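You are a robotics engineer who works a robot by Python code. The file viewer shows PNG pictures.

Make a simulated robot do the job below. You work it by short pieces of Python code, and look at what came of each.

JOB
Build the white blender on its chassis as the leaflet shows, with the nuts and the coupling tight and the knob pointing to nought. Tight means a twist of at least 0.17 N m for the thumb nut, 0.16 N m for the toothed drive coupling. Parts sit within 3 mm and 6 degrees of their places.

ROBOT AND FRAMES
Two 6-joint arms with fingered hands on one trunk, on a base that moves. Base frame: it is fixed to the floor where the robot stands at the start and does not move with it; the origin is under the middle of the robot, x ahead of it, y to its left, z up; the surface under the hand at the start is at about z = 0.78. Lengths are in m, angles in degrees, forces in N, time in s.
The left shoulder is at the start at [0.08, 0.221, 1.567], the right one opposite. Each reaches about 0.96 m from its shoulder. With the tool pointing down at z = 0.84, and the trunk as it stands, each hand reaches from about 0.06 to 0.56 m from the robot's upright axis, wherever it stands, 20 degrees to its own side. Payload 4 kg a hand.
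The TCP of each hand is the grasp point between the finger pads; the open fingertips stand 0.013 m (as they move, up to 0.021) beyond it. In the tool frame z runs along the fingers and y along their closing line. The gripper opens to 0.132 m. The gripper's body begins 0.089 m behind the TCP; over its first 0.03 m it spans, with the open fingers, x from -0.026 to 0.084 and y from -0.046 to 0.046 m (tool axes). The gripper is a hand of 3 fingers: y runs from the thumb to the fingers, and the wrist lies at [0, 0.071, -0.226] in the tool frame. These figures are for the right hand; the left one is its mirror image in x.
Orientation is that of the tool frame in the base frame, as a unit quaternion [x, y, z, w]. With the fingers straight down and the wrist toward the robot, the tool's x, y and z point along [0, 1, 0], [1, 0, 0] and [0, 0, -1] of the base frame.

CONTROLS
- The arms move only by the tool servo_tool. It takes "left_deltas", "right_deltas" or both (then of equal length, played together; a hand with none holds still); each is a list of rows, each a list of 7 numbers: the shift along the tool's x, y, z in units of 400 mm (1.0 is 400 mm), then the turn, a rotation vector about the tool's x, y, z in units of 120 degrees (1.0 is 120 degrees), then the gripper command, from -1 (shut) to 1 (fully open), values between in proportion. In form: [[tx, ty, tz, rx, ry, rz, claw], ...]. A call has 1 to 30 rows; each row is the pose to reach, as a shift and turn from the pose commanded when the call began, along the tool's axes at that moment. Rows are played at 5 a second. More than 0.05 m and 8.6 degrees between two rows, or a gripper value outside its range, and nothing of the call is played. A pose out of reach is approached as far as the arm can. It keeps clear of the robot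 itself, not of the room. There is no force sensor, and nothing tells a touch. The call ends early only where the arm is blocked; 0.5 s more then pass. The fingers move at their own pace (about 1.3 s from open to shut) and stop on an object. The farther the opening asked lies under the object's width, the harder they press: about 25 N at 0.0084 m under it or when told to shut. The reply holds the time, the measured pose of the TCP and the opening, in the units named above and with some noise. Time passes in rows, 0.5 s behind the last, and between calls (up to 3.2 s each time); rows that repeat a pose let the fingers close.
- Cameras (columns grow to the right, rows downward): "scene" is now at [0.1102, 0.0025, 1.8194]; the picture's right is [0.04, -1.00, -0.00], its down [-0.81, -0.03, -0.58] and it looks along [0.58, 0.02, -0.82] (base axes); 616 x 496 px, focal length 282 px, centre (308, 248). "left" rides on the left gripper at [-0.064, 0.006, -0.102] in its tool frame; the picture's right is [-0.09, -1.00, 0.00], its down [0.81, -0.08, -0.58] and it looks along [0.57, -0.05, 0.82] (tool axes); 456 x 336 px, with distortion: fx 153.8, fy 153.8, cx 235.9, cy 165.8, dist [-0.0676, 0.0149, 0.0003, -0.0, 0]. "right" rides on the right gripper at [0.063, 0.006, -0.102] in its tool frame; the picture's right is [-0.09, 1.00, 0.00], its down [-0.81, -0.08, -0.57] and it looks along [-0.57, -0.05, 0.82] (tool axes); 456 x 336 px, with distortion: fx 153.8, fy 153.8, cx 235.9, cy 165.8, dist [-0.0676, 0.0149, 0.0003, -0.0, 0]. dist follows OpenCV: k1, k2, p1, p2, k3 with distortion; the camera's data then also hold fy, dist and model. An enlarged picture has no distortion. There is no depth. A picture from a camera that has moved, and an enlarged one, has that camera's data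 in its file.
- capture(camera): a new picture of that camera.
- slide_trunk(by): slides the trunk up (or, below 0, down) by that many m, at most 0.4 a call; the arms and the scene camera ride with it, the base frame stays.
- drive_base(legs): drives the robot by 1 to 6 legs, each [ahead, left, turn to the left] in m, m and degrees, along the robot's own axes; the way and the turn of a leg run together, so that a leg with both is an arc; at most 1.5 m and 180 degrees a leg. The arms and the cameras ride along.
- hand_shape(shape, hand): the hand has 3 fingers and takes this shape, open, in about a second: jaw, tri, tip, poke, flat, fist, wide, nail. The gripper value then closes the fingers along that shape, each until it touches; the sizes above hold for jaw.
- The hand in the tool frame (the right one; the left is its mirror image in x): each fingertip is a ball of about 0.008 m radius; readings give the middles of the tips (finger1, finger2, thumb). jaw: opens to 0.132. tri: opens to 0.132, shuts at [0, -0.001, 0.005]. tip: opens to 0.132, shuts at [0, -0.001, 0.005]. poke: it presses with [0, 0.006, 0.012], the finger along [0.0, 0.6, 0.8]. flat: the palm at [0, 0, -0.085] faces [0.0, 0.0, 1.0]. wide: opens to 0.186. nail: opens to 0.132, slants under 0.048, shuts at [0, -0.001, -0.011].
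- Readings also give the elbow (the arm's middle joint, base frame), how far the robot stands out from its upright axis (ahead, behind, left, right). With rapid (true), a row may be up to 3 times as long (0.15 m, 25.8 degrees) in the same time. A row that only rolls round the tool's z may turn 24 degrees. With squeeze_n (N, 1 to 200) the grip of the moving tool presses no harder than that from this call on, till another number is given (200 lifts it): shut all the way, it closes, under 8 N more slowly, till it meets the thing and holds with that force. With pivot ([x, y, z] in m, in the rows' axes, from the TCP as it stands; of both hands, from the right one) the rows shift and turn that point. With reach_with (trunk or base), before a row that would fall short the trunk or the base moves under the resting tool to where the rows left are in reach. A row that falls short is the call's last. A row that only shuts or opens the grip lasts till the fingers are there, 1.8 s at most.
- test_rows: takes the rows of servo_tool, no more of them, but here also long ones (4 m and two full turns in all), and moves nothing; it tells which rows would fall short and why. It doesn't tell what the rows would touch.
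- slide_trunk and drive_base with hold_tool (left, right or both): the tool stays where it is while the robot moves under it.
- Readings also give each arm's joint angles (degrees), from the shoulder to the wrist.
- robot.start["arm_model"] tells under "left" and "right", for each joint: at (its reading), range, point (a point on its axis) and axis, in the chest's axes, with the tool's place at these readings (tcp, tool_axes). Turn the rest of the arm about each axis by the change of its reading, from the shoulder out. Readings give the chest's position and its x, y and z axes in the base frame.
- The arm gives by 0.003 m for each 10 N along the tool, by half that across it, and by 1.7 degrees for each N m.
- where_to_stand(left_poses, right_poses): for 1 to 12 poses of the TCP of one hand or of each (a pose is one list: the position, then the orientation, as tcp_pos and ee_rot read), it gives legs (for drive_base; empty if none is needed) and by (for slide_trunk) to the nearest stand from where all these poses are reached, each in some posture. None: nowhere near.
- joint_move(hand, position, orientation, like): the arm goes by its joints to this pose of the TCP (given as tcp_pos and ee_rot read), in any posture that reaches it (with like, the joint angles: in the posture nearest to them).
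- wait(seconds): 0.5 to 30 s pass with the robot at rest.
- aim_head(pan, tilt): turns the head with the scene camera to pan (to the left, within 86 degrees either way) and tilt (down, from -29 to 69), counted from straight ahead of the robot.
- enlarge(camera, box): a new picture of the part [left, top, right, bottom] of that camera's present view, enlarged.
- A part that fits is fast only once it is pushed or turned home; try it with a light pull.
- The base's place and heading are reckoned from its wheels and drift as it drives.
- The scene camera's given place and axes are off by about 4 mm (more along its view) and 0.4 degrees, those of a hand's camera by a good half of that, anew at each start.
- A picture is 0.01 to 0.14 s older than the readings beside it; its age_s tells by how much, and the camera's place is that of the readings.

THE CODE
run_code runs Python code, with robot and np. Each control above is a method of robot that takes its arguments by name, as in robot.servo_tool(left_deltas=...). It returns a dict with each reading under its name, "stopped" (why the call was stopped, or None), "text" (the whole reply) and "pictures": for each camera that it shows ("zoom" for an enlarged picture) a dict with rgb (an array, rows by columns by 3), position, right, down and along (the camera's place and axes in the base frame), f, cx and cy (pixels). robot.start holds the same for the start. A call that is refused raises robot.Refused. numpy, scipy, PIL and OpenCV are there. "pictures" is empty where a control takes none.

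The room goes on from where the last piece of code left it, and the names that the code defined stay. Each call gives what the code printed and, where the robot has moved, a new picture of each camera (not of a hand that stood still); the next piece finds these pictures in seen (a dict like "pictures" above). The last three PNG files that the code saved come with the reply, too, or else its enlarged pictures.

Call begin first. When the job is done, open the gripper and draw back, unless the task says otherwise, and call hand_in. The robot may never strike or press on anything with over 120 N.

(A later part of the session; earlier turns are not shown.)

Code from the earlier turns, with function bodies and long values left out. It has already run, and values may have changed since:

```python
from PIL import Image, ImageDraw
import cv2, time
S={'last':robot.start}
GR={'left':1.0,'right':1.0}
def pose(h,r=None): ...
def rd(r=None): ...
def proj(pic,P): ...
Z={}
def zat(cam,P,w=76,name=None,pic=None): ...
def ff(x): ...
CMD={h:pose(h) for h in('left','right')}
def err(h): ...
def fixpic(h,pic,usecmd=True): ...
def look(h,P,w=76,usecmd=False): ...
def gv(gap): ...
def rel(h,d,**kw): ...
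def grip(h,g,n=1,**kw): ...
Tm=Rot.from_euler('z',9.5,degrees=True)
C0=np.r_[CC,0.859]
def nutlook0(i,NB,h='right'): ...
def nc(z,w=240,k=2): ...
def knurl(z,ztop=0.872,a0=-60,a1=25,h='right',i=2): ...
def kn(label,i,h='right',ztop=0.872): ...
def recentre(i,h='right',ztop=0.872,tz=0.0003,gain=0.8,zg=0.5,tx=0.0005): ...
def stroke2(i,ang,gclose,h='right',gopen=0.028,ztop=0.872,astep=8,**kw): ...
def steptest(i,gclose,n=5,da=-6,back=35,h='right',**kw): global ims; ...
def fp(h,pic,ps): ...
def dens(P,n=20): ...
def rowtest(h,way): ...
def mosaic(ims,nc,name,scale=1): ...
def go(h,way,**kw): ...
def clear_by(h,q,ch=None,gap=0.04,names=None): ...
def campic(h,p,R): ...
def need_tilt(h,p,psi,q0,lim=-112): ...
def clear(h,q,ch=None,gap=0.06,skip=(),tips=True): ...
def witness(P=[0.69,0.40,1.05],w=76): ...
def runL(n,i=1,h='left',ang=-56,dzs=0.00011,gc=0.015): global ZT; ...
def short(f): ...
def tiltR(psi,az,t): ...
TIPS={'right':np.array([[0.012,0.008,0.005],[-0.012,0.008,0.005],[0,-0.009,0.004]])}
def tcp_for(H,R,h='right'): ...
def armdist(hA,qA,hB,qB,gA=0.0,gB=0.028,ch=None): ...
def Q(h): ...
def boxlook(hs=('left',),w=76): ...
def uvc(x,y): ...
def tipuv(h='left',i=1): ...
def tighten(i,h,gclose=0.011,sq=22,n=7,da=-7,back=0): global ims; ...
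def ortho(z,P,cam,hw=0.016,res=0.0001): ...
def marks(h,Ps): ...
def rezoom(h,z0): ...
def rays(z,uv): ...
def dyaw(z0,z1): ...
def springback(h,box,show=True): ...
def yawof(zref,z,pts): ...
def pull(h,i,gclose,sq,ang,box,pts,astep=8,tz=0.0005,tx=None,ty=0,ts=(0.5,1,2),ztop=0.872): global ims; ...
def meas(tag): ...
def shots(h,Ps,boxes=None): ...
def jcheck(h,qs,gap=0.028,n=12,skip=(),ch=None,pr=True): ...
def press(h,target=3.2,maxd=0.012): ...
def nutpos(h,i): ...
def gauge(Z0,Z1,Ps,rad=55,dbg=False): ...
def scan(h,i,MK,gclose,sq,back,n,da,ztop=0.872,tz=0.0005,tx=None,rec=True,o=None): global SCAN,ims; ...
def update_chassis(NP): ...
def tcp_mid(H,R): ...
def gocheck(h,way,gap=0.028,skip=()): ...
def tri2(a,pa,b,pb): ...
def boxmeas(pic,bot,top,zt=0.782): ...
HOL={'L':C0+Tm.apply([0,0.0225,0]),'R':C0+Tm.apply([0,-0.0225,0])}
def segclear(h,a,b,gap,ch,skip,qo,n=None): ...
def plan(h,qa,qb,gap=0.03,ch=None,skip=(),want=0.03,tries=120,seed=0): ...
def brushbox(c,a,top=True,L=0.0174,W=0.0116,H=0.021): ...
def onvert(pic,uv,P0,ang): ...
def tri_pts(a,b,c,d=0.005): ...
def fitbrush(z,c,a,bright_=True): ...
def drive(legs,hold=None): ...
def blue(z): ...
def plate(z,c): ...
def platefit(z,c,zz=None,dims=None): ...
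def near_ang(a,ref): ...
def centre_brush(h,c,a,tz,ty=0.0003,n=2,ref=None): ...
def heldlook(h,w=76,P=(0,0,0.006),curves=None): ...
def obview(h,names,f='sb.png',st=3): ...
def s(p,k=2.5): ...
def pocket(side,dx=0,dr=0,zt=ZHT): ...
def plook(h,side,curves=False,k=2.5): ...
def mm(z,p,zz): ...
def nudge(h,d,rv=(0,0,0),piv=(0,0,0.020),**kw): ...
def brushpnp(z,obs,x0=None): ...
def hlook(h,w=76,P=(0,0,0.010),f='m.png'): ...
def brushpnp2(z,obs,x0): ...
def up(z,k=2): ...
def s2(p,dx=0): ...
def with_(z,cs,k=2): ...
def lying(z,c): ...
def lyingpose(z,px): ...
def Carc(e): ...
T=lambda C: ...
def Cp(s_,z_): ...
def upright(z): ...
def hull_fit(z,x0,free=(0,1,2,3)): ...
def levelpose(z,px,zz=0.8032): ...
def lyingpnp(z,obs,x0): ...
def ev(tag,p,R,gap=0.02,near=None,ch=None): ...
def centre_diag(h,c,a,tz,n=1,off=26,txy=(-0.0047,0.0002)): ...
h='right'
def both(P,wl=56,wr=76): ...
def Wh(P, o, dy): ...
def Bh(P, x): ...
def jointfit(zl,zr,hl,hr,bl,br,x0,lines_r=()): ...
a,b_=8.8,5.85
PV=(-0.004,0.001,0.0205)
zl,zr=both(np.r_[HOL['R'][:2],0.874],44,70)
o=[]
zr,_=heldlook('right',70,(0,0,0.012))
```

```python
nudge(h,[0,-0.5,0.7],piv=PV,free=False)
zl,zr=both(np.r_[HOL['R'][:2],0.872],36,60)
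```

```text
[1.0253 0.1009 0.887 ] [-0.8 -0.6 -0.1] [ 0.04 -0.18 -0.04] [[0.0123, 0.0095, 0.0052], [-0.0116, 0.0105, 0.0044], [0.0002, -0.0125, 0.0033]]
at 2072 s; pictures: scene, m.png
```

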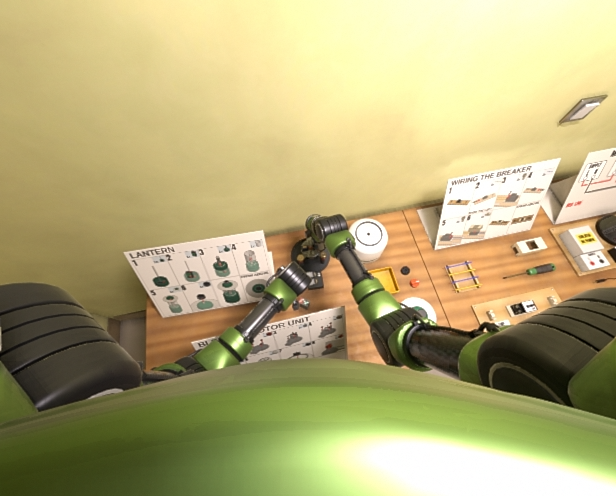

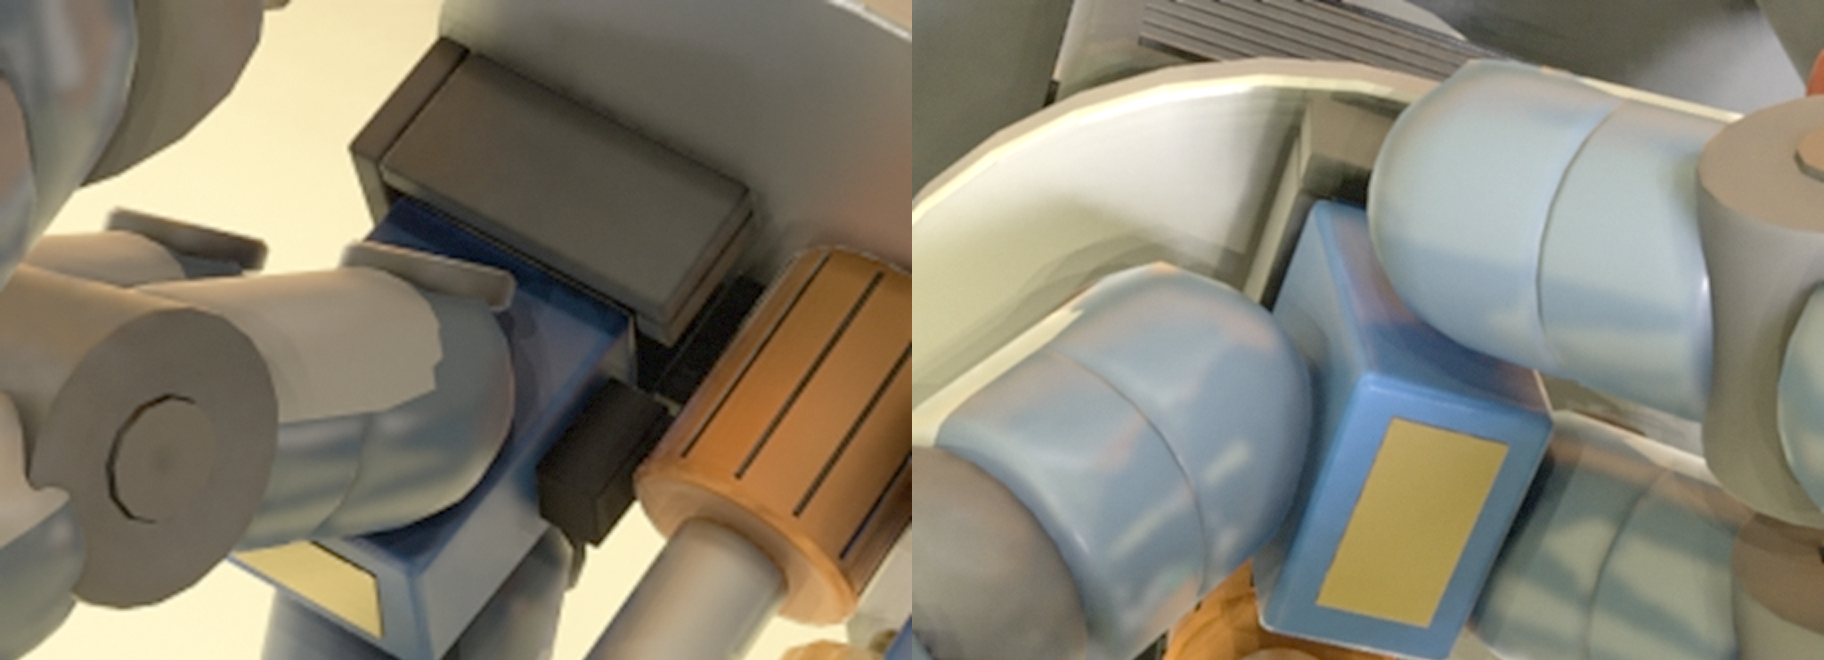

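```python
x=jointfit(zl,zr,[((11.8,-8.75,0),(349,148)),((-11.7,-8.75,0),(667,318)),((11.8,-8.75,-9.6),(441,36)),((-11.7,-8.75,-9.6),(748,189))],[((11.8,8.75,0),(1303,158))],
 [((a,-b_,0),(406,194)),((-a,-b_,0),(631,317)),((-a,-b_,21),(415,572))],
 [((a,b_,21),(1369,372)),((a,-b_,21),(1554,414)),((-a,b_,21),(1258,628)),((a,b_,0),(1313,200)),((6.7,3.65,21.2),(1392,418)),((6.7,-3.65,21.2),(1510,446)),((-6.7,-3.65,21.2),(1430,628)),((-6.7,3.65,21.2),(1318,605))],
 [0,0,0,0,0,0],lines_r=[(((9.4,8.75,0),(-9.4,8.75,0)),(1246,292))])
Image.fromarray(cv2.resize(np.clip((zr['rgb'][60:190,150:260]/255.)**0.6*300,0,255).astype('uint8'),None,fx=7,fy=7,interpolation=cv2.INTER_CUBIC)).save('m.png')
```

```text
cam offsets [ 0.2  1.4 -0.1] [ 0.5  0.3 -2.8] dyaw -0.1 
brush bottom u,v,z [0.46 1.63 0.17] rot [ 8.8  0.8 -0.9] 
res [-0.2  0.6 -2.2 -3.3  0.9  0.4  1.7  1.6 -1.6 -0.3  0.5  0.7 -0.  -3.  -0.4 -1.5 -1.   0.3  2.7  2.3  3.5 -1.2 -0.3  1.5 -0.2 -1.5  0.5 -1.5 -1.3
  0.7 -2.8  0.7  3.9 -0.2  0.9  2.2  0.1  0.6 -0.1 -0.1]
at 2072 s; pictures: m.png
```

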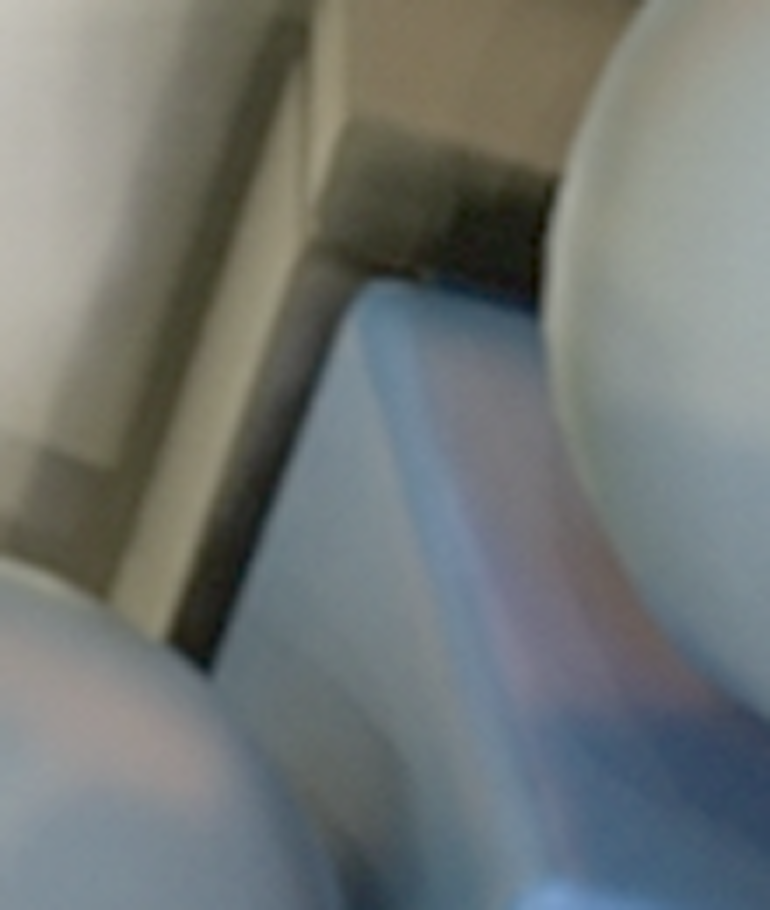

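```python
nudge(h,[0,0,1.5],piv=PV); 
nudge(h,[-1.5,0.3,0],[0,5,0],piv=(-0.0025,-0.002,0.0195)); print(Q(h))
zl,zr=both(np.r_[HOL['R'][:2],0.872],40,64)
```

```text
[-21.8   9.7   0.   70.4   9.8 -47.1 164.1]
[1.0269 0.1018 0.888 ] [ 0.1 -0.4 -0. ] [ 0.2   0.21 -0.07] [[0.0123, 0.0095, 0.0052], [-0.0117, 0.0109, 0.0065], [0.0002, -0.0125, 0.0033]]
at 2075 s; pictures: scene, right, m.png
```

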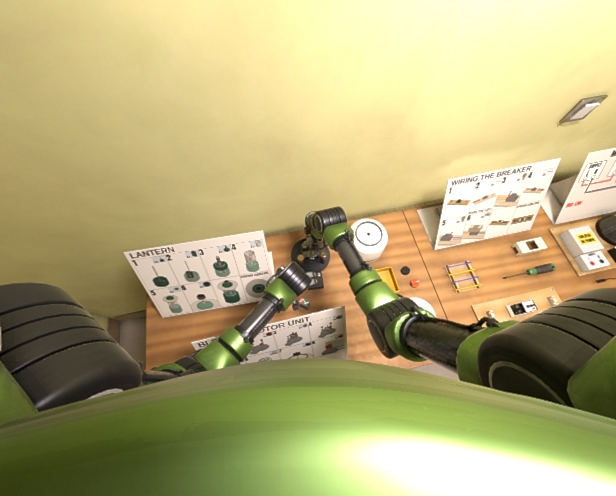

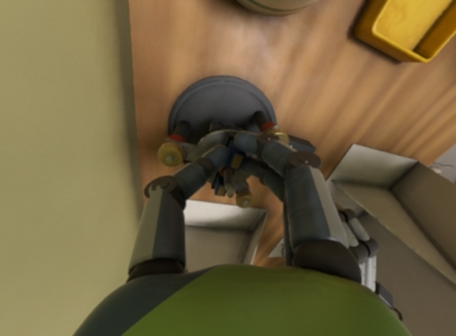

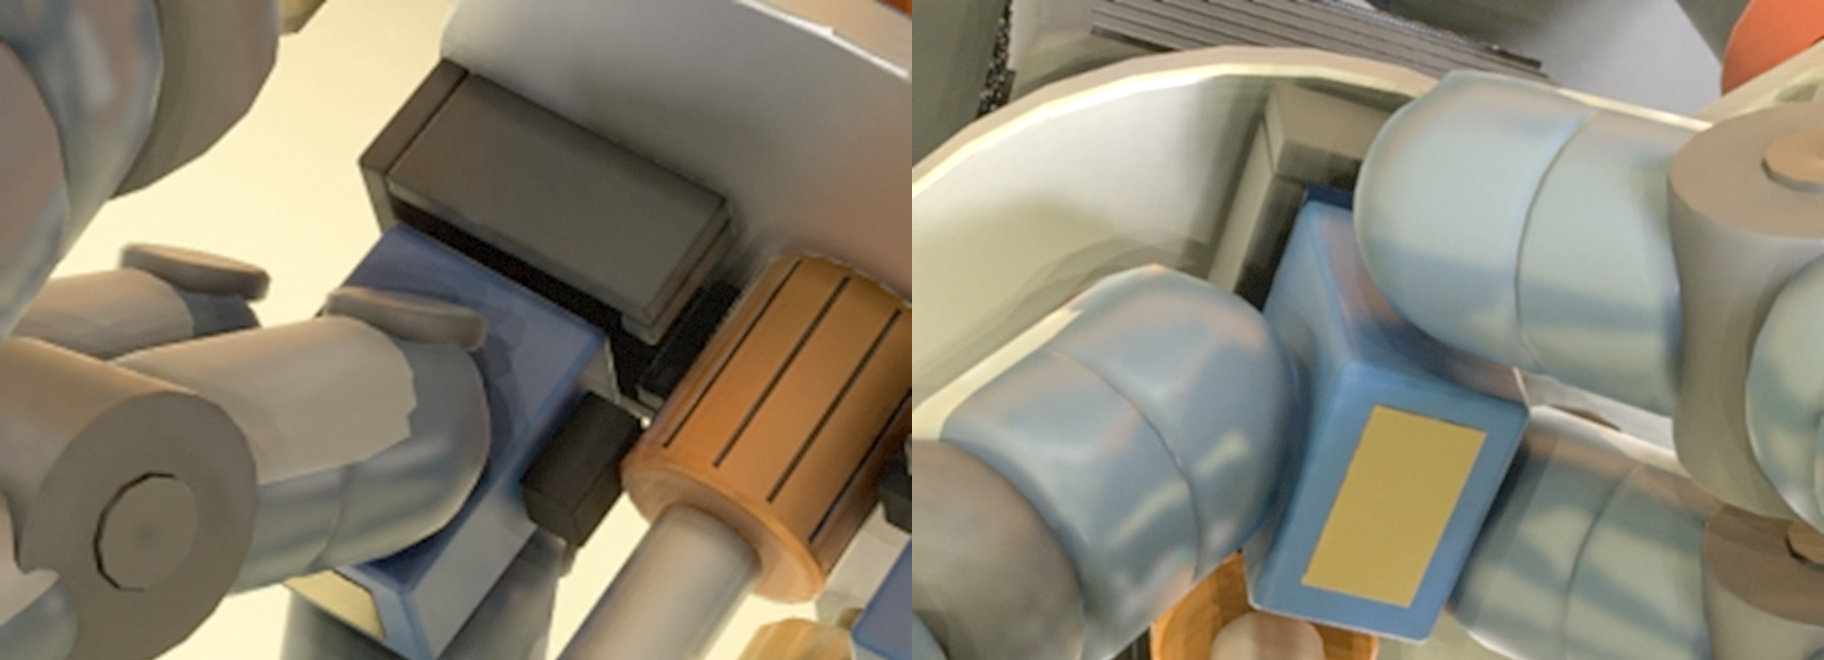

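```python
x=jointfit(zl,zr,[((11.8,-8.75,0),(359,161)),((-11.7,-8.75,0),(653,318)),((11.8,-8.75,-9.6),(443,58)),((-11.7,-8.75,-9.6),(725,199))],[((11.8,8.75,0),(1283,142)),((9.4,6.35,0),(1306,183)),((9.4,8.75,0),(1274,175))],
 [((a,-b_,0),(397,221)),((-a,-b_,0),(606,331)),((-a,-b_,21),(404,594))],
 [((a,b_,21),(1344,361)),((a,-b_,21),(1530,404)),((-a,-b_,21),(1427,645)),((-a,b_,21),(1248,605)),((a,b_,0),(1308,199)),((6.7,3.65,21.2),(1374,405)),((6.7,-3.65,21.2),(1487,432)),((-6.7,-3.65,21.2),(1410,607)),((-6.7,3.65,21.2),(1301,584))],
 [0,0,0,0,0,0],lines_r=[(((9.4,8.75,0),(-9.4,8.75,0)),(1234,292))])
```

```text
cam offsets [ 0.5  1.2 -0.4] [ 1.  -0.2 -2.6] dyaw 0.3 
brush bottom u,v,z [-0.1   0.53  1.43] rot [ 0.9  1.  -0.7] 
res [-0.4  0.6 -3.1 -4.   0.9  0.3  1.9  0.7 -1.8 -0.3 -0.2  2.5  1.1 -2.2  0.5 -0.3  1.   0.5 -0.6 -0.2  0.6 -0.5  1.5  1.6  1.  -1.3  1.5 -0.3 -0.1
  1.5 -2.2 -1.7 -0.4 -0.9 -0.9  1.8 -2.4  1.2 -0.5 -0.4  1.2  1.8  0.2  0.5 -0.2  0.3]
at 2075 s; pictures: none, as the robot has not moved
```

```python
PV=(-0.003,0.0,0.0195); nudge(h,[-0.8,-0.1,-0.7],piv=PV); o=[]
for k in range(3):
    nudge(h,[0,0,-1.3],piv=PV,free=False)
    o.append(up(look('left',np.r_[HOL['R'][:2],0.872],44),1)[:330]); print(*err(h),S['last']['right_fingertips'])
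zr,_=heldlook('right',70,(0,0,0.012)); o.append(up(zr,1)[:330]); mosaic(o,2,'m.png',1.4)
```

```text
[-0.6  0.1 -0.2] [ 0.16  0.17 -0.06] [[0.0123, 0.0095, 0.0052], [-0.0117, 0.0109, 0.0065], [0.0002, -0.0125, 0.0033]]
[-0.3  0.5  0.2] [ 0.16  0.17 -0.06] [[0.012, 0.0104, 0.0044], [-0.0124, 0.0096, 0.0047], [0.0002, -0.0125, 0.0033]]
[-0.2  1.1  0.2] [ 0.16  0.17 -0.06] [[0.012, 0.0104, 0.0044], [-0.0124, 0.0096, 0.0047], [0.0002, -0.0125, 0.0033]]
at 2080 s; pictures: scene, right, m.png
```

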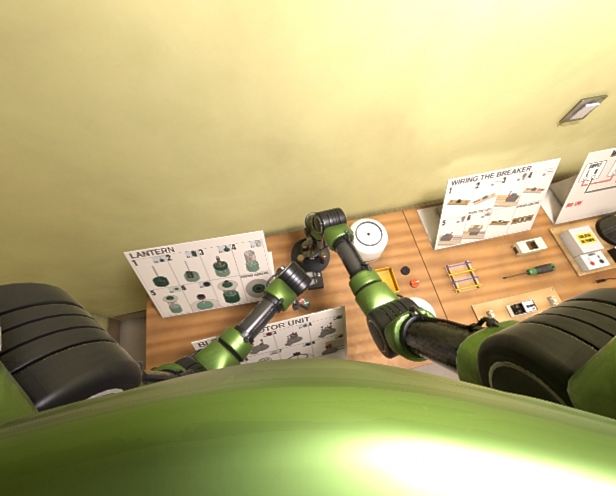

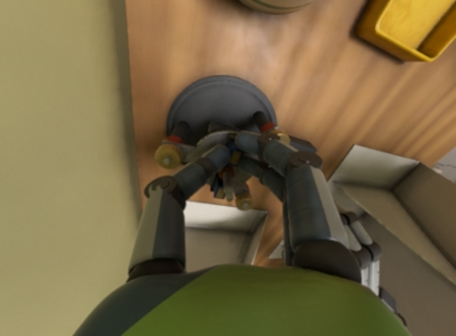

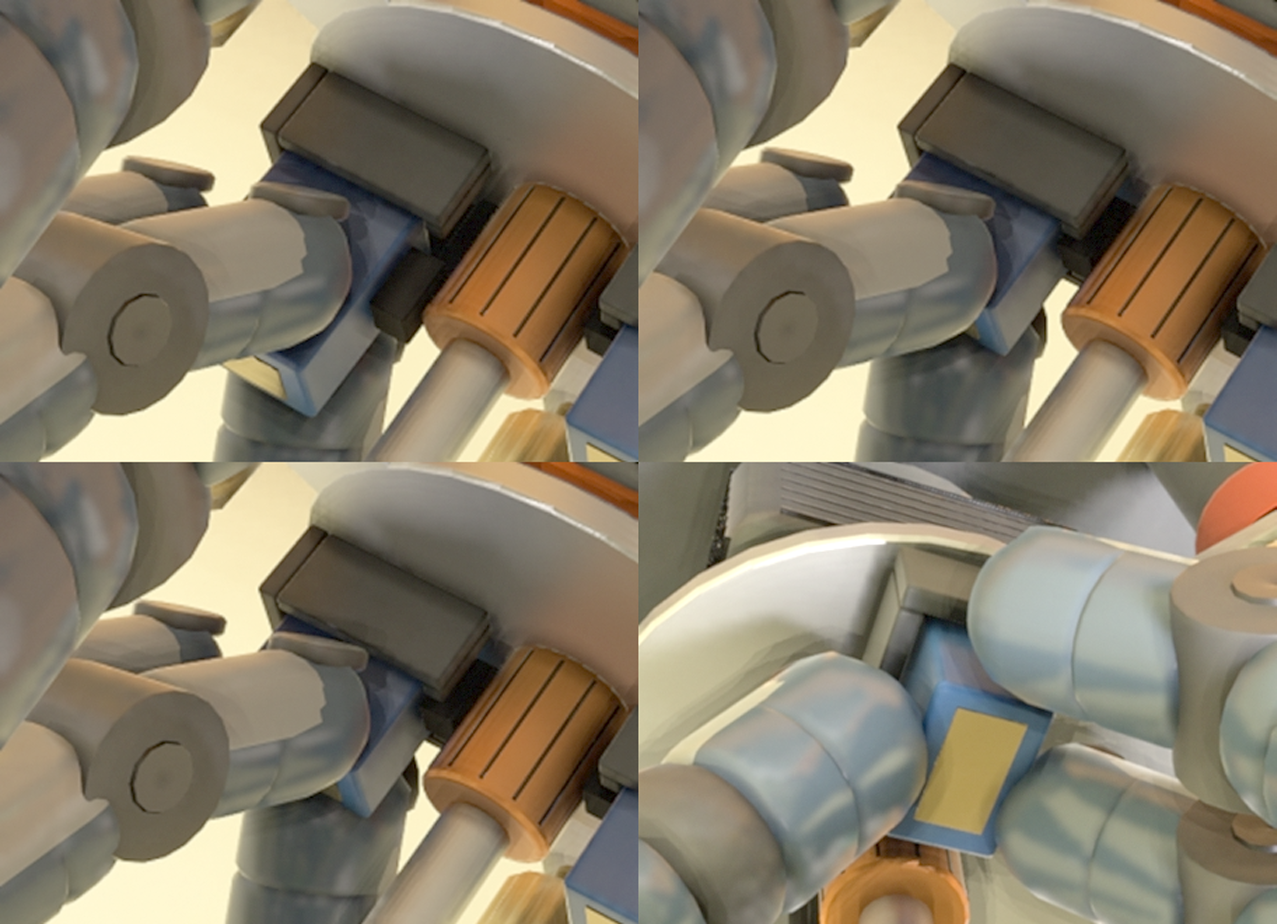

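```python
import inspect
print(pose('right'),Q('right'))
print(HOL)
```

```text
(array([1.0255, 0.1024, 0.8843]), Rotation.from_matrix(array([[ 0.5486, -0.8305, -0.0961],
                            [-0.8359, -0.5472, -0.0435],
                            [-0.0164,  0.1042, -0.9944]]))) [-21.9   9.8   0.   69.5   9.9 -46.3 164.1]
{'L': array([1.0152, 0.1501, 0.859 ]), 'R': array([1.0218, 0.1056, 0.859 ])}
at 2080 s; pictures: none, as the robot has not moved
```

```python
zat('left',[1.0218,0.1056,0.875],w=76); zat('right',[1.0218,0.1056,0.875],w=110); zat('scene',[1.0185,0.1278,0.87],w=103)
print(rd())
```

```text
left [0.8875, 0.152, 0.8765] [0.963, 0.086, 0.149, 0.21] gap 0.0491 jaw J [-37.8, -11.1, 0.0, 90.4, -20.0, -81.7, -33.5]
right [1.0255, 0.1024, 0.8843] [0.879, -0.474, -0.032, 0.042] gap 0.0047 jaw J [-21.9, 9.8, 0.0, 69.5, 9.9, -46.3, 164.1]
t 2079.8 stopped None base [0.5095, 0.1324, 0.0] chest [0.5096, 0.1334, 1.5793] trunk [-0.833, 0.007]
None
at 2080 s; pictures: 3476_zoom.png, 3478_zoom.png, 3480_zoom.png
```

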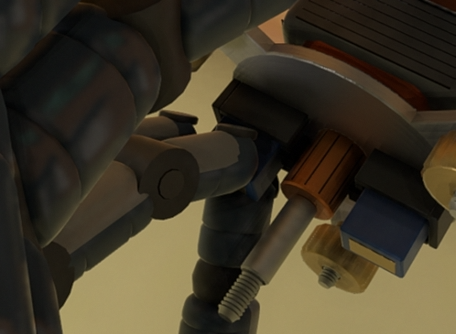

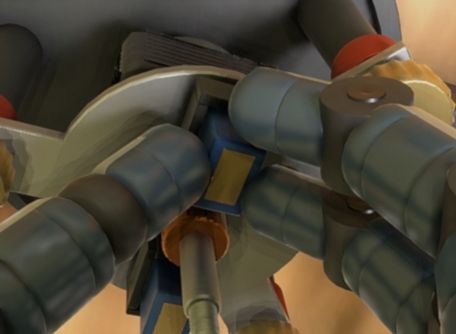

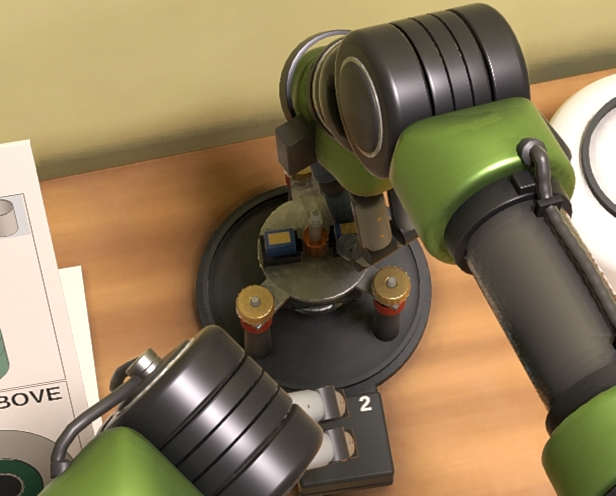

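```python
p,R=pose('right'); T=p+R.apply(np.array(S['last']['right_fingertips'])); print(T)
print(S['last']['right_fingertips'])
print('to shaft',np.linalg.norm(T[:,:2]-[1.018,0.1276],axis=1)-0.008-0.004)
print('motor frame',Tm.inv().apply(T-C0)*1000, Tm.inv().apply(HOL['R']-C0)*1000)
print(CMD['right'][0], GR, TIPS)
```

```text
[[1.023  0.0865 0.8808]
 [1.0103 0.1073 0.8808]
 [1.0357 0.1089 0.8797]]
[[0.012, 0.0104, 0.0044], [-0.0124, 0.0096, 0.0047], [0.0002, -0.0125, 0.0033]]
to shaft [0.0294 0.0097 0.0137]
motor frame [[ -1.5383 -41.555   21.8105]
 [-11.1116 -19.0953  21.83  ]
 [ 14.2545 -21.2021  20.7131]] [  0.  -22.5   0. ]
[1.0257 0.1013 0.8841] {'left': -0.24242424242424243, 'right': -0.9212121212121213} {'right': array([[ 0.0125,  0.0023,  0.0033],
       [-0.0116,  0.0019,  0.0037],
       [ 0.0005, -0.0005,  0.0007]]), 'left': array([[-0.0125,  0.0023,  0.0033],
       [ 0.0116,  0.0019,  0.0037],
       [-0.0005, -0.0005,  0.0007]])}
at 2080 s; pictures: none, as the robot has not moved
```

```python
grip('right',gv(0.012),3)
rel('right',[0,0,0.014],step=0.004,free=False)
p,R=pose('right'); T=p+R.apply(np.array(S['last']['right_fingertips'])); print(Tm.inv().apply(T-C0)*1000)
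zat('left',[1.0218,0.1056,0.875],w=76); zat('right',[1.0218,0.1056,0.875],w=90)
```

```text
gap 0.0114 [[0.0122, 0.0142, 0.005], [-0.0123, 0.0137, 0.0064], [0.0006, -0.0142, 0.0041]] 
err [-0.  1.  1.] [ 0.16  0.17 -0.06] gap 0.0114
[[ -4.7576 -43.4779  36.4064]
 [-14.755  -21.0853  35.3649]
 [ 16.0576 -21.0023  34.5339]]
at 2083 s; pictures: scene, right, 3485_zoom.png, 3487_zoom.png
```

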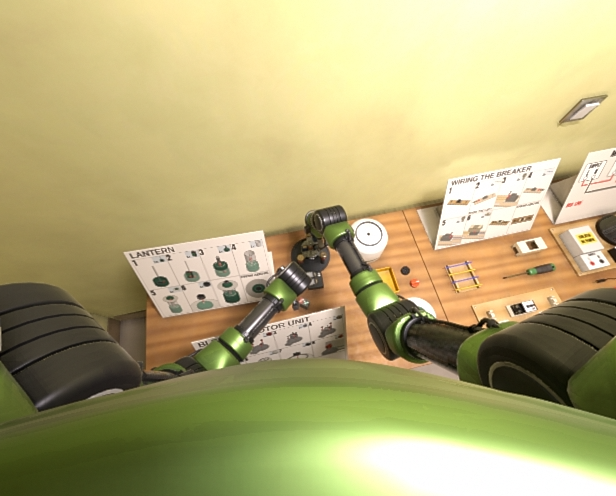

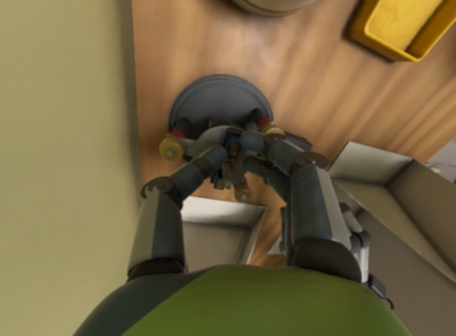

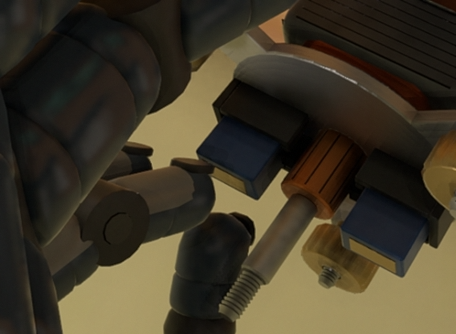

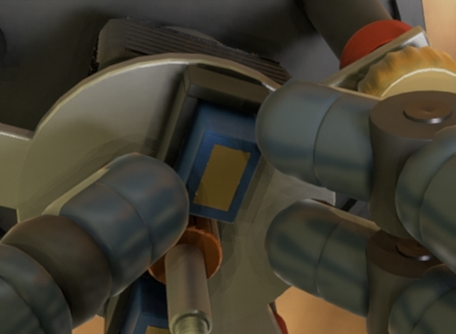

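```python
p,R=pose('right'); T=p+R.apply(np.array(S['last']['right_fingertips']))
d=HOL['R']-T[2]; d[2]=0; print(d)
rel('right',[0,0,0.002],step=0.004,free=False,quiet=True)
rel('right',d,step=0.005,free=False)
p,R=pose('right'); T=p+R.apply(np.array(S['last']['right_fingertips'])); print(Tm.inv().apply(T-C0)*1000)
zat('left',[1.0218,0.1056,0.875],w=76); zat('right',[1.0218,0.1056,0.875],w=90)
```

```text
[-0.0157 -0.0038  0.    ]
err [ 0.2  0.8 -0.2] [ 0.16  0.17 -0.06] gap 0.0114
[[-20.6756 -45.1709  37.2064]
 [-30.673  -22.7783  36.1649]
 [  0.1395 -22.6953  35.3339]]
at 2086 s; pictures: scene, right, 3494_zoom.png, 3496_zoom.png
```

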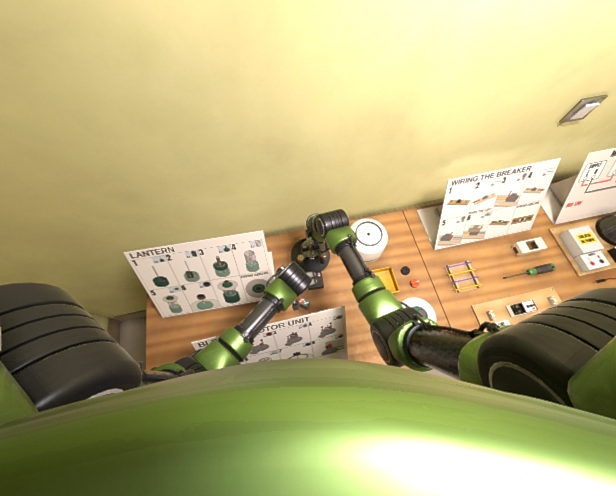

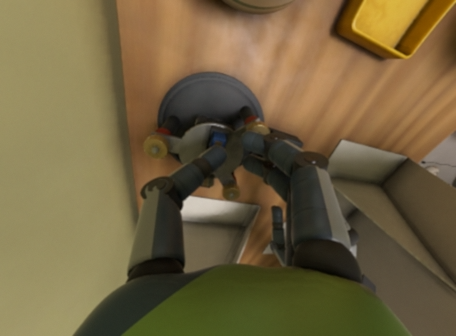

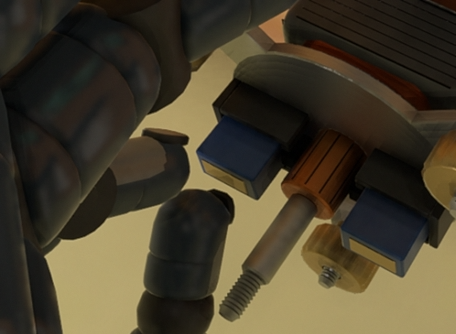

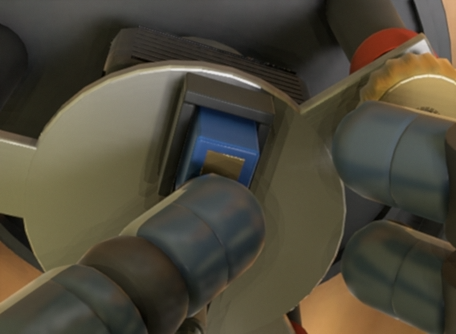

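```python
press('right',target=2.8,maxd=0.0105)
zat('left',[1.0218,0.1056,0.875],w=76); zat('right',[1.0218,0.1056,0.875],w=90)
```

```text
[1.01   0.0975 0.8986] [ 1.1 -0.7  0.3] [[0.0122, 0.0142, 0.005], [-0.0123, 0.0137, 0.0064], [0.0006, -0.0142, 0.0041]]
[1.01   0.0975 0.8971] [ 0.4 -0.2 -0.2] [[0.0122, 0.0142, 0.005], [-0.0123, 0.0137, 0.0064], [0.0006, -0.0142, 0.0041]]
[1.01   0.0975 0.8956] [-0.2  0.   0.5] [[0.0122, 0.0142, 0.005], [-0.0123, 0.0137, 0.0064], [0.0006, -0.0142, 0.0041]]
[1.01   0.0975 0.8941] [-0.  -0.2  1.8] [[0.0122, 0.0142, 0.005], [-0.0123, 0.0137, 0.0064], [0.0006, -0.0142, 0.0041]]
[1.01   0.0975 0.8926] [1.2 0.4 2. ] [[0.0122, 0.0142, 0.005], [-0.0123, 0.0137, 0.0064], [0.0002, -0.0139, 0.0033]]
[1.01   0.0975 0.8911] [1.7 2.8 3.9] [[0.0122, 0.0142, 0.005], [-0.0123, 0.0137, 0.0064], [0.0, -0.0142, 0.0031]]
[[1.0062 0.0821 0.8912]
 [0.993  0.1028 0.8901]
 [1.0232 0.1079 0.8906]]
at 2093 s; pictures: scene, right, 3511_zoom.png, 3513_zoom.png
```

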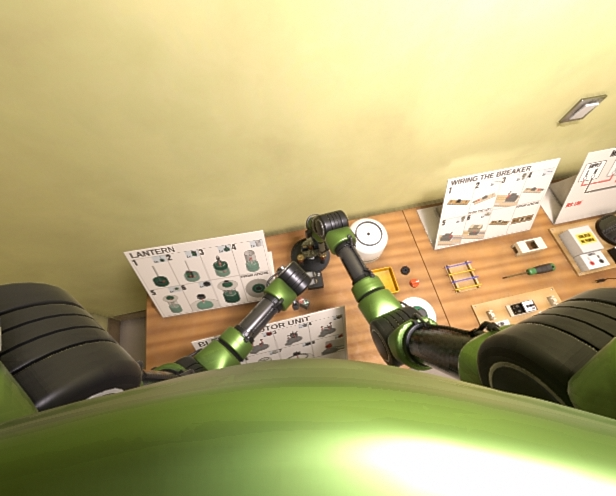

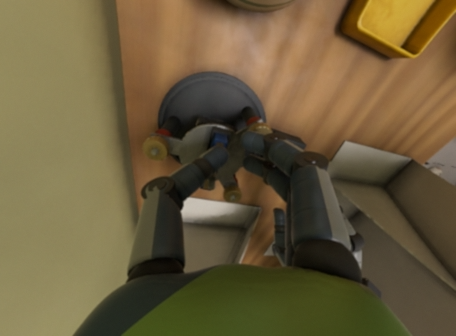

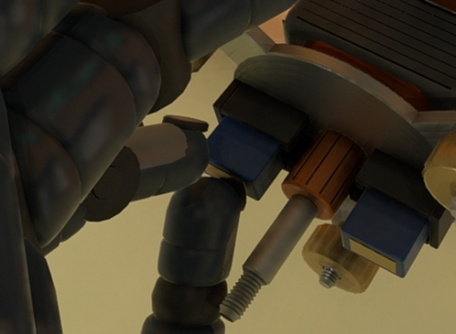

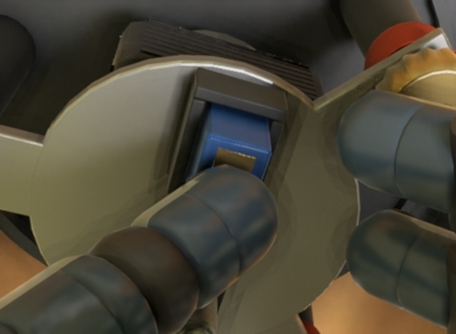

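```python
rel('right',[0,0,0.012],step=0.004,free=False)
rel('right',[0,0,0.035],step=0.015,free=False)
zl=zat('left',[1.0185,0.1278,0.875],w=76); zr=zat('right',[1.0185,0.1278,0.875],w=76); zs=zat('scene',[1.0185,0.1278,0.87],w=103)
print(Q('right'))
```

```text
err [1.  2.  0.5] [ 0.16  0.17 -0.06] gap 0.0113
err [-0.9  0.2 -0.7] [ 0.16  0.17 -0.06] gap 0.0113
[-22.2   5.2   0.   84.4   8.4 -56.3 166.5]
at 2097 s; pictures: scene, right, 3520_zoom.png, 3522_zoom.png, 3524_zoom.png
```

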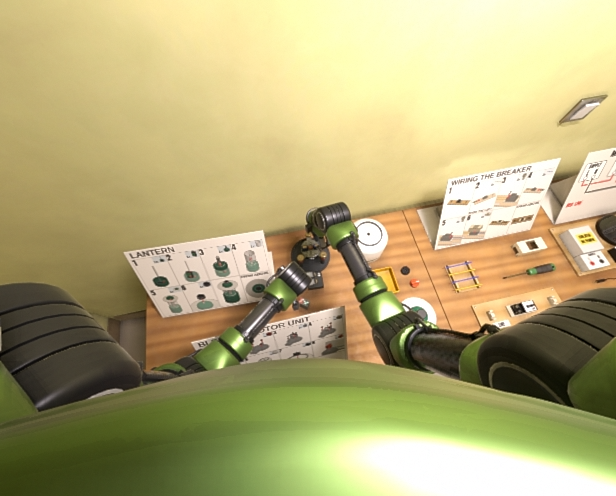

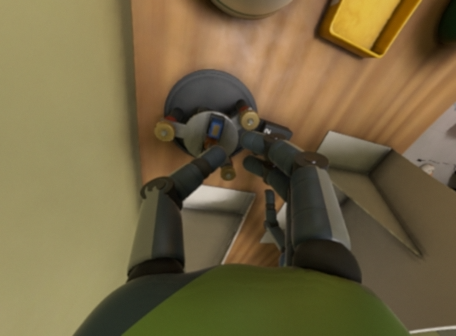

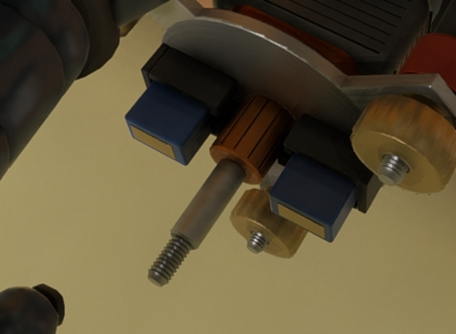

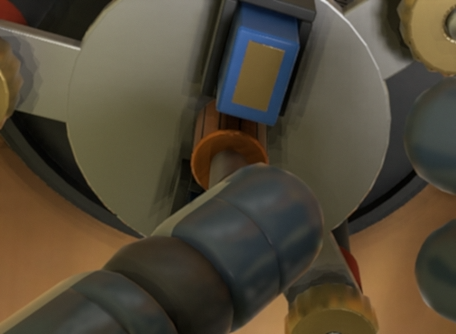

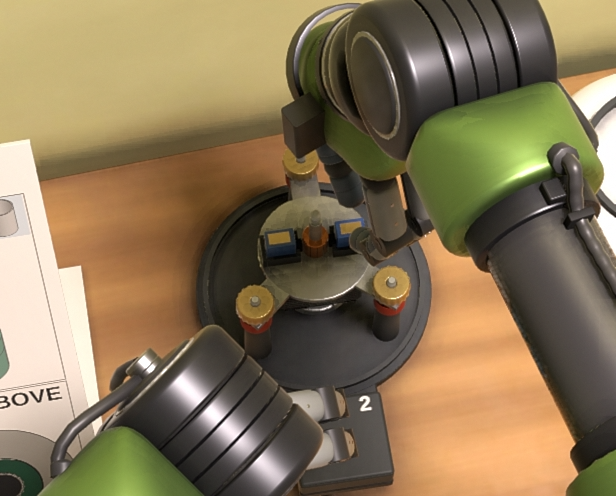

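```python
def rect(cx,cy,hx,hy,z):
    return [C0+Tm.apply(np.array([cx+a*hx,cy+b*hy,z])/1000) for a,b in [(1,1),(1,-1),(-1,-1),(-1,1),(1,1)]]
cs=[rect(0,s*22.5,4.6,7,21) for s in(1,-1)]+[[C0+[0,0,0.015],C0+[0,0,0.05]]]
im=with_(fixpic('left',zl,False) if False else zl,cs,2); Image.fromarray(im).save('a.png')
im=with_(zs,cs,2); Image.fromarray(im).save('b.png')
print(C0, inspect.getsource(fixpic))
```

```text
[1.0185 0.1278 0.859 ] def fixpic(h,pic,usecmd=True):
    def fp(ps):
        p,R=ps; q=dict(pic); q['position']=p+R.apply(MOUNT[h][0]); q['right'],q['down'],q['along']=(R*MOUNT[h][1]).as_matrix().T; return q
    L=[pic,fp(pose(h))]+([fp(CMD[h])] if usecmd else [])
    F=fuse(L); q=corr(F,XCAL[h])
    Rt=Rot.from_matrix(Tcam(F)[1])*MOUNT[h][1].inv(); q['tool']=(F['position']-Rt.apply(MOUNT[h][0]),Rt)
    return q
at 2097 s; pictures: a.png, b.png
```

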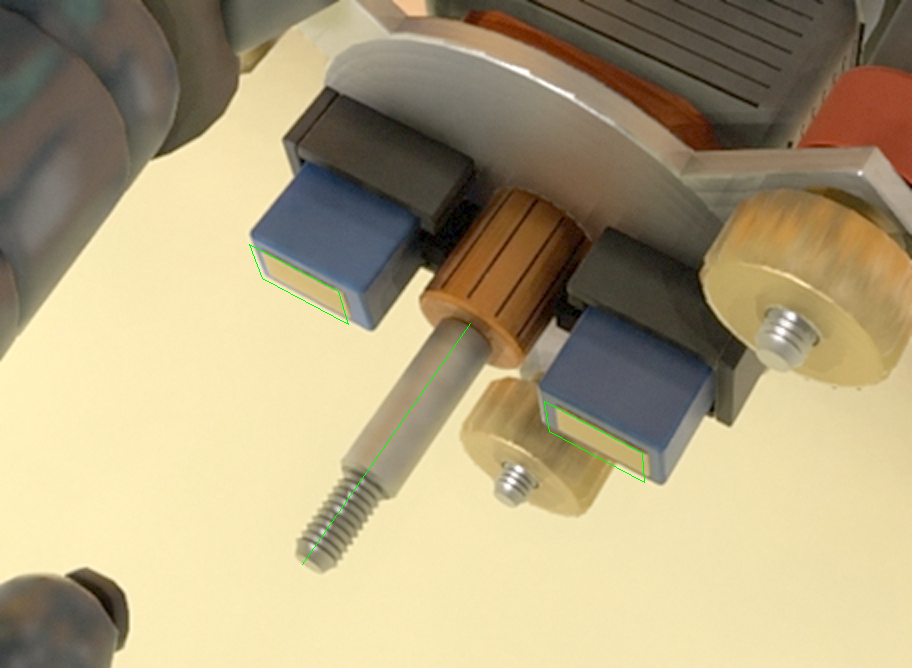

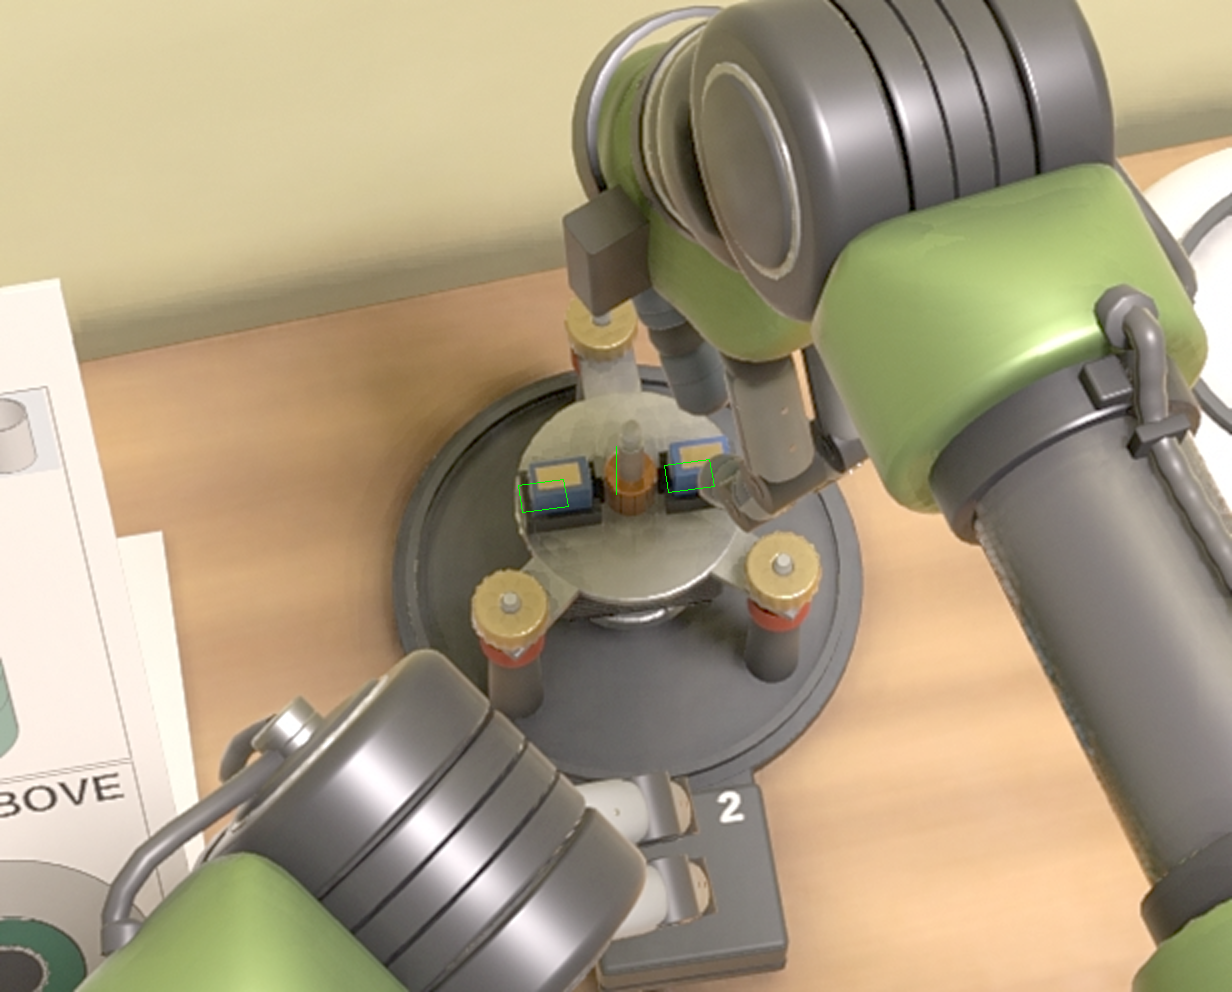

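```python
print(list(Z.keys()))
import os; print(os.getcwd(), sorted(os.listdir('.'))[:80])
z=zat('left',[1.018,0.1276,0.903],w=30); Image.fromarray(up(z,2)).save('a.png')
z=zat('left',[0.976,0.164,0.874],w=30); Image.fromarray(up(z,2)).save('b.png')
```

```text
['s1', 'l1', 'r1', 's1z', 'l1z', 'r1z', 'r2', 'r2z', 'l2z', 'c1', 's2', 'd0', 's3', 'r3', 's4', 's5']
/workdir/runs/start0 ['.link', '.mark', '.new', '.shown', 'a.png', 'b.png', 'cal.png', 'm.png', 'now.json', 'pics', 'printed.txt', 'sb.png', 'shapes.png', 't.png']
at 2097 s; pictures: a.png, b.png
```

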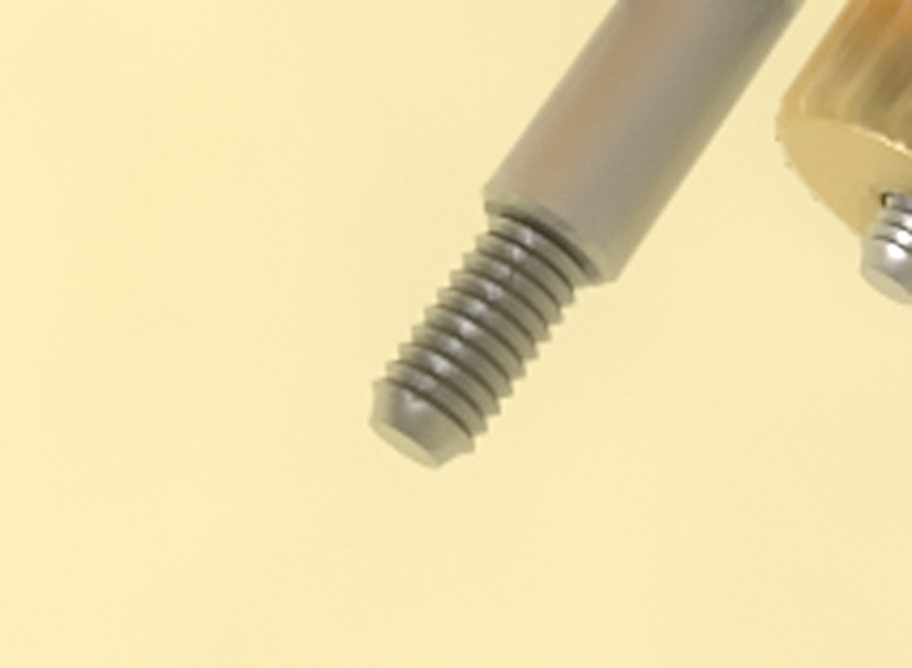

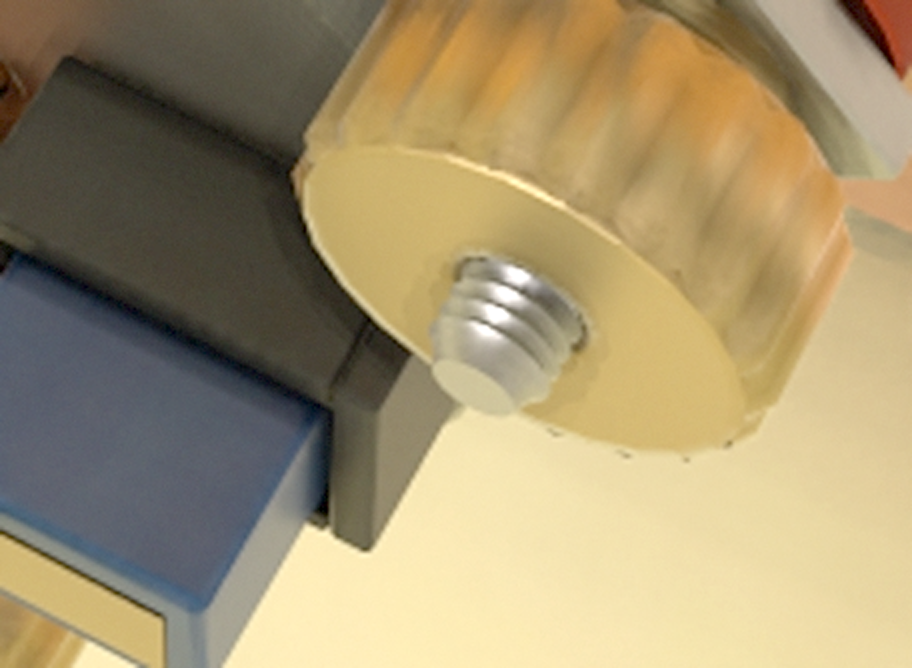

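```python
zs_=[zat('left',[1.018,0.1276,0.903],w=24) for k in range(4)]
z=zs_[0]; im=np.mean([k['rgb'].astype(float) for k in zs_],0); im=np.clip(im*255/im.max(),0,255).astype('uint8')
a=proj(z,np.array([[1.018,0.1276,0.8975],[1.018,0.1276,0.909]])); print(a); d=a[1]-a[0]; ang=np.degrees(np.arctan2(d[0],-d[1])); print(ang)
M=cv2.getRotationMatrix2D((250,160),ang,3.0); M[:,2]+=np.array([450-250,450-160])
Image.fromarray(cv2.warpAffine(im,M,(900,900),flags=cv2.INTER_CUBIC)).save('a.png')
fs=sorted(os.listdir('pics')); print(len(fs),fs[:60])
```

```text
[[262.2929 114.8232]
 [189.5218 218.7423]]
-144.9977467558392
4752 ['000_left.json', '000_left.png', '000_right.json', '000_right.png', '000_scene.json', '000_scene.png', '001_left.json', '001_left.png', '001_right.json', '001_right.png', '001_scene.json', '001_scene.png', '002_zoom.json', '002_zoom.png', '003_zoom.json', '003_zoom.png', '004_zoom.json', '004_zoom.png', '006_left.json', '006_left.png', '006_right.json', '006_right.png', '006_scene.json', '006_scene.png', '008_zoom.json', '008_zoom.png', '009_left.json', '009_left.png', '009_right.json', '009_right.png', '009_scene.json', '009_scene.png', '010_zoom.json', '010_zoom.png', '011_zoom.json', '011_zoom.png', '012_zoom.json', '012_zoom.png', '013_zoom.json', '013_zoom.png', '014_zoom.json', '014_zoom.png', '015_zoom.json', '015_zoom.png', '017_left.json', '017_left.png', '017_right.json', '017_right.png', '017_scene.json', '017_scene.png', '019_left.json', '019_left.png', '019_right.json', '019_right.png', '019_scene.json', '019_scene.png', '022_left.json', '022_left.png', '022_right.json', '022_right.png']
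at 2097 s; pictures: a.png
```

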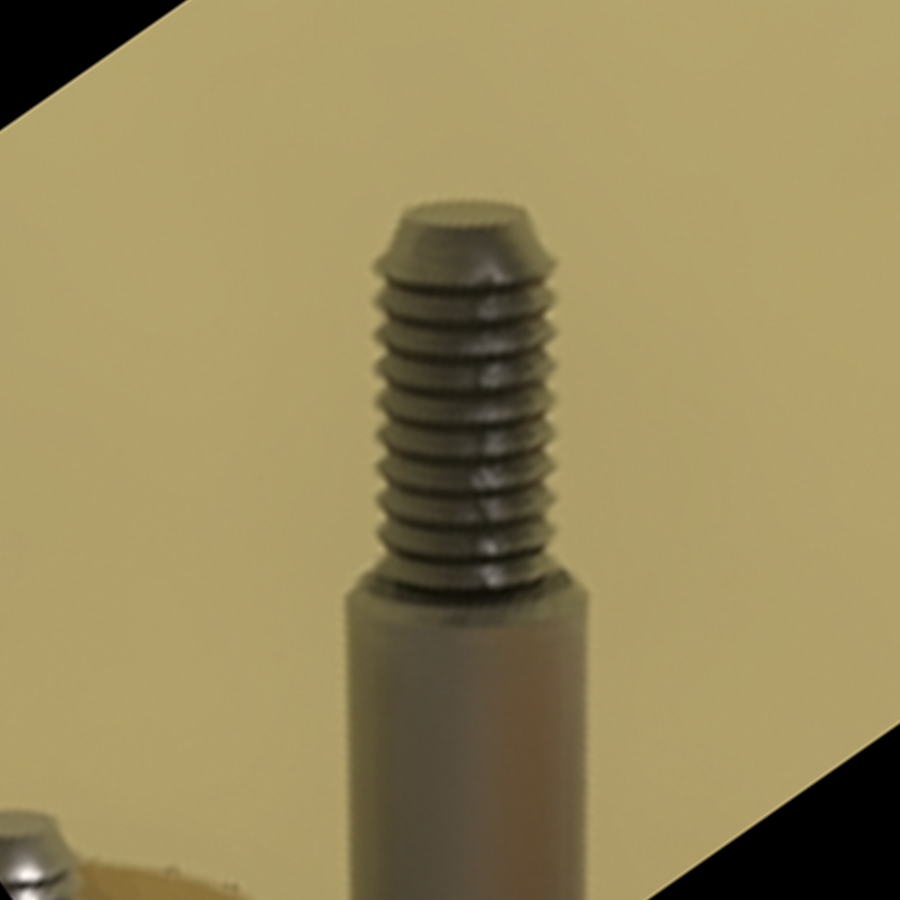

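```python
fz=[f for f in fs if f.endswith('zoom.png') and len(f.split('_')[0])==3 and int(f[:3])<60]
print(fz)
ims=[Image.open('pics/'+f).convert('RGB').resize((308,248)) for f in fz[:24]]
Wd=Image.new('RGB',(308*6,248*4))
for i,m in enumerate(ims): Wd.paste(m,((i%6)*308,(i//6)*248))
Wd.save('a.png')
```

```text
['002_zoom.png', '003_zoom.png', '004_zoom.png', '008_zoom.png', '010_zoom.png', '011_zoom.png', '012_zoom.png', '013_zoom.png', '014_zoom.png', '015_zoom.png', '023_zoom.png', '024_zoom.png', '025_zoom.png', '029_zoom.png', '030_zoom.png']
at 2097 s; pictures: a.png
```

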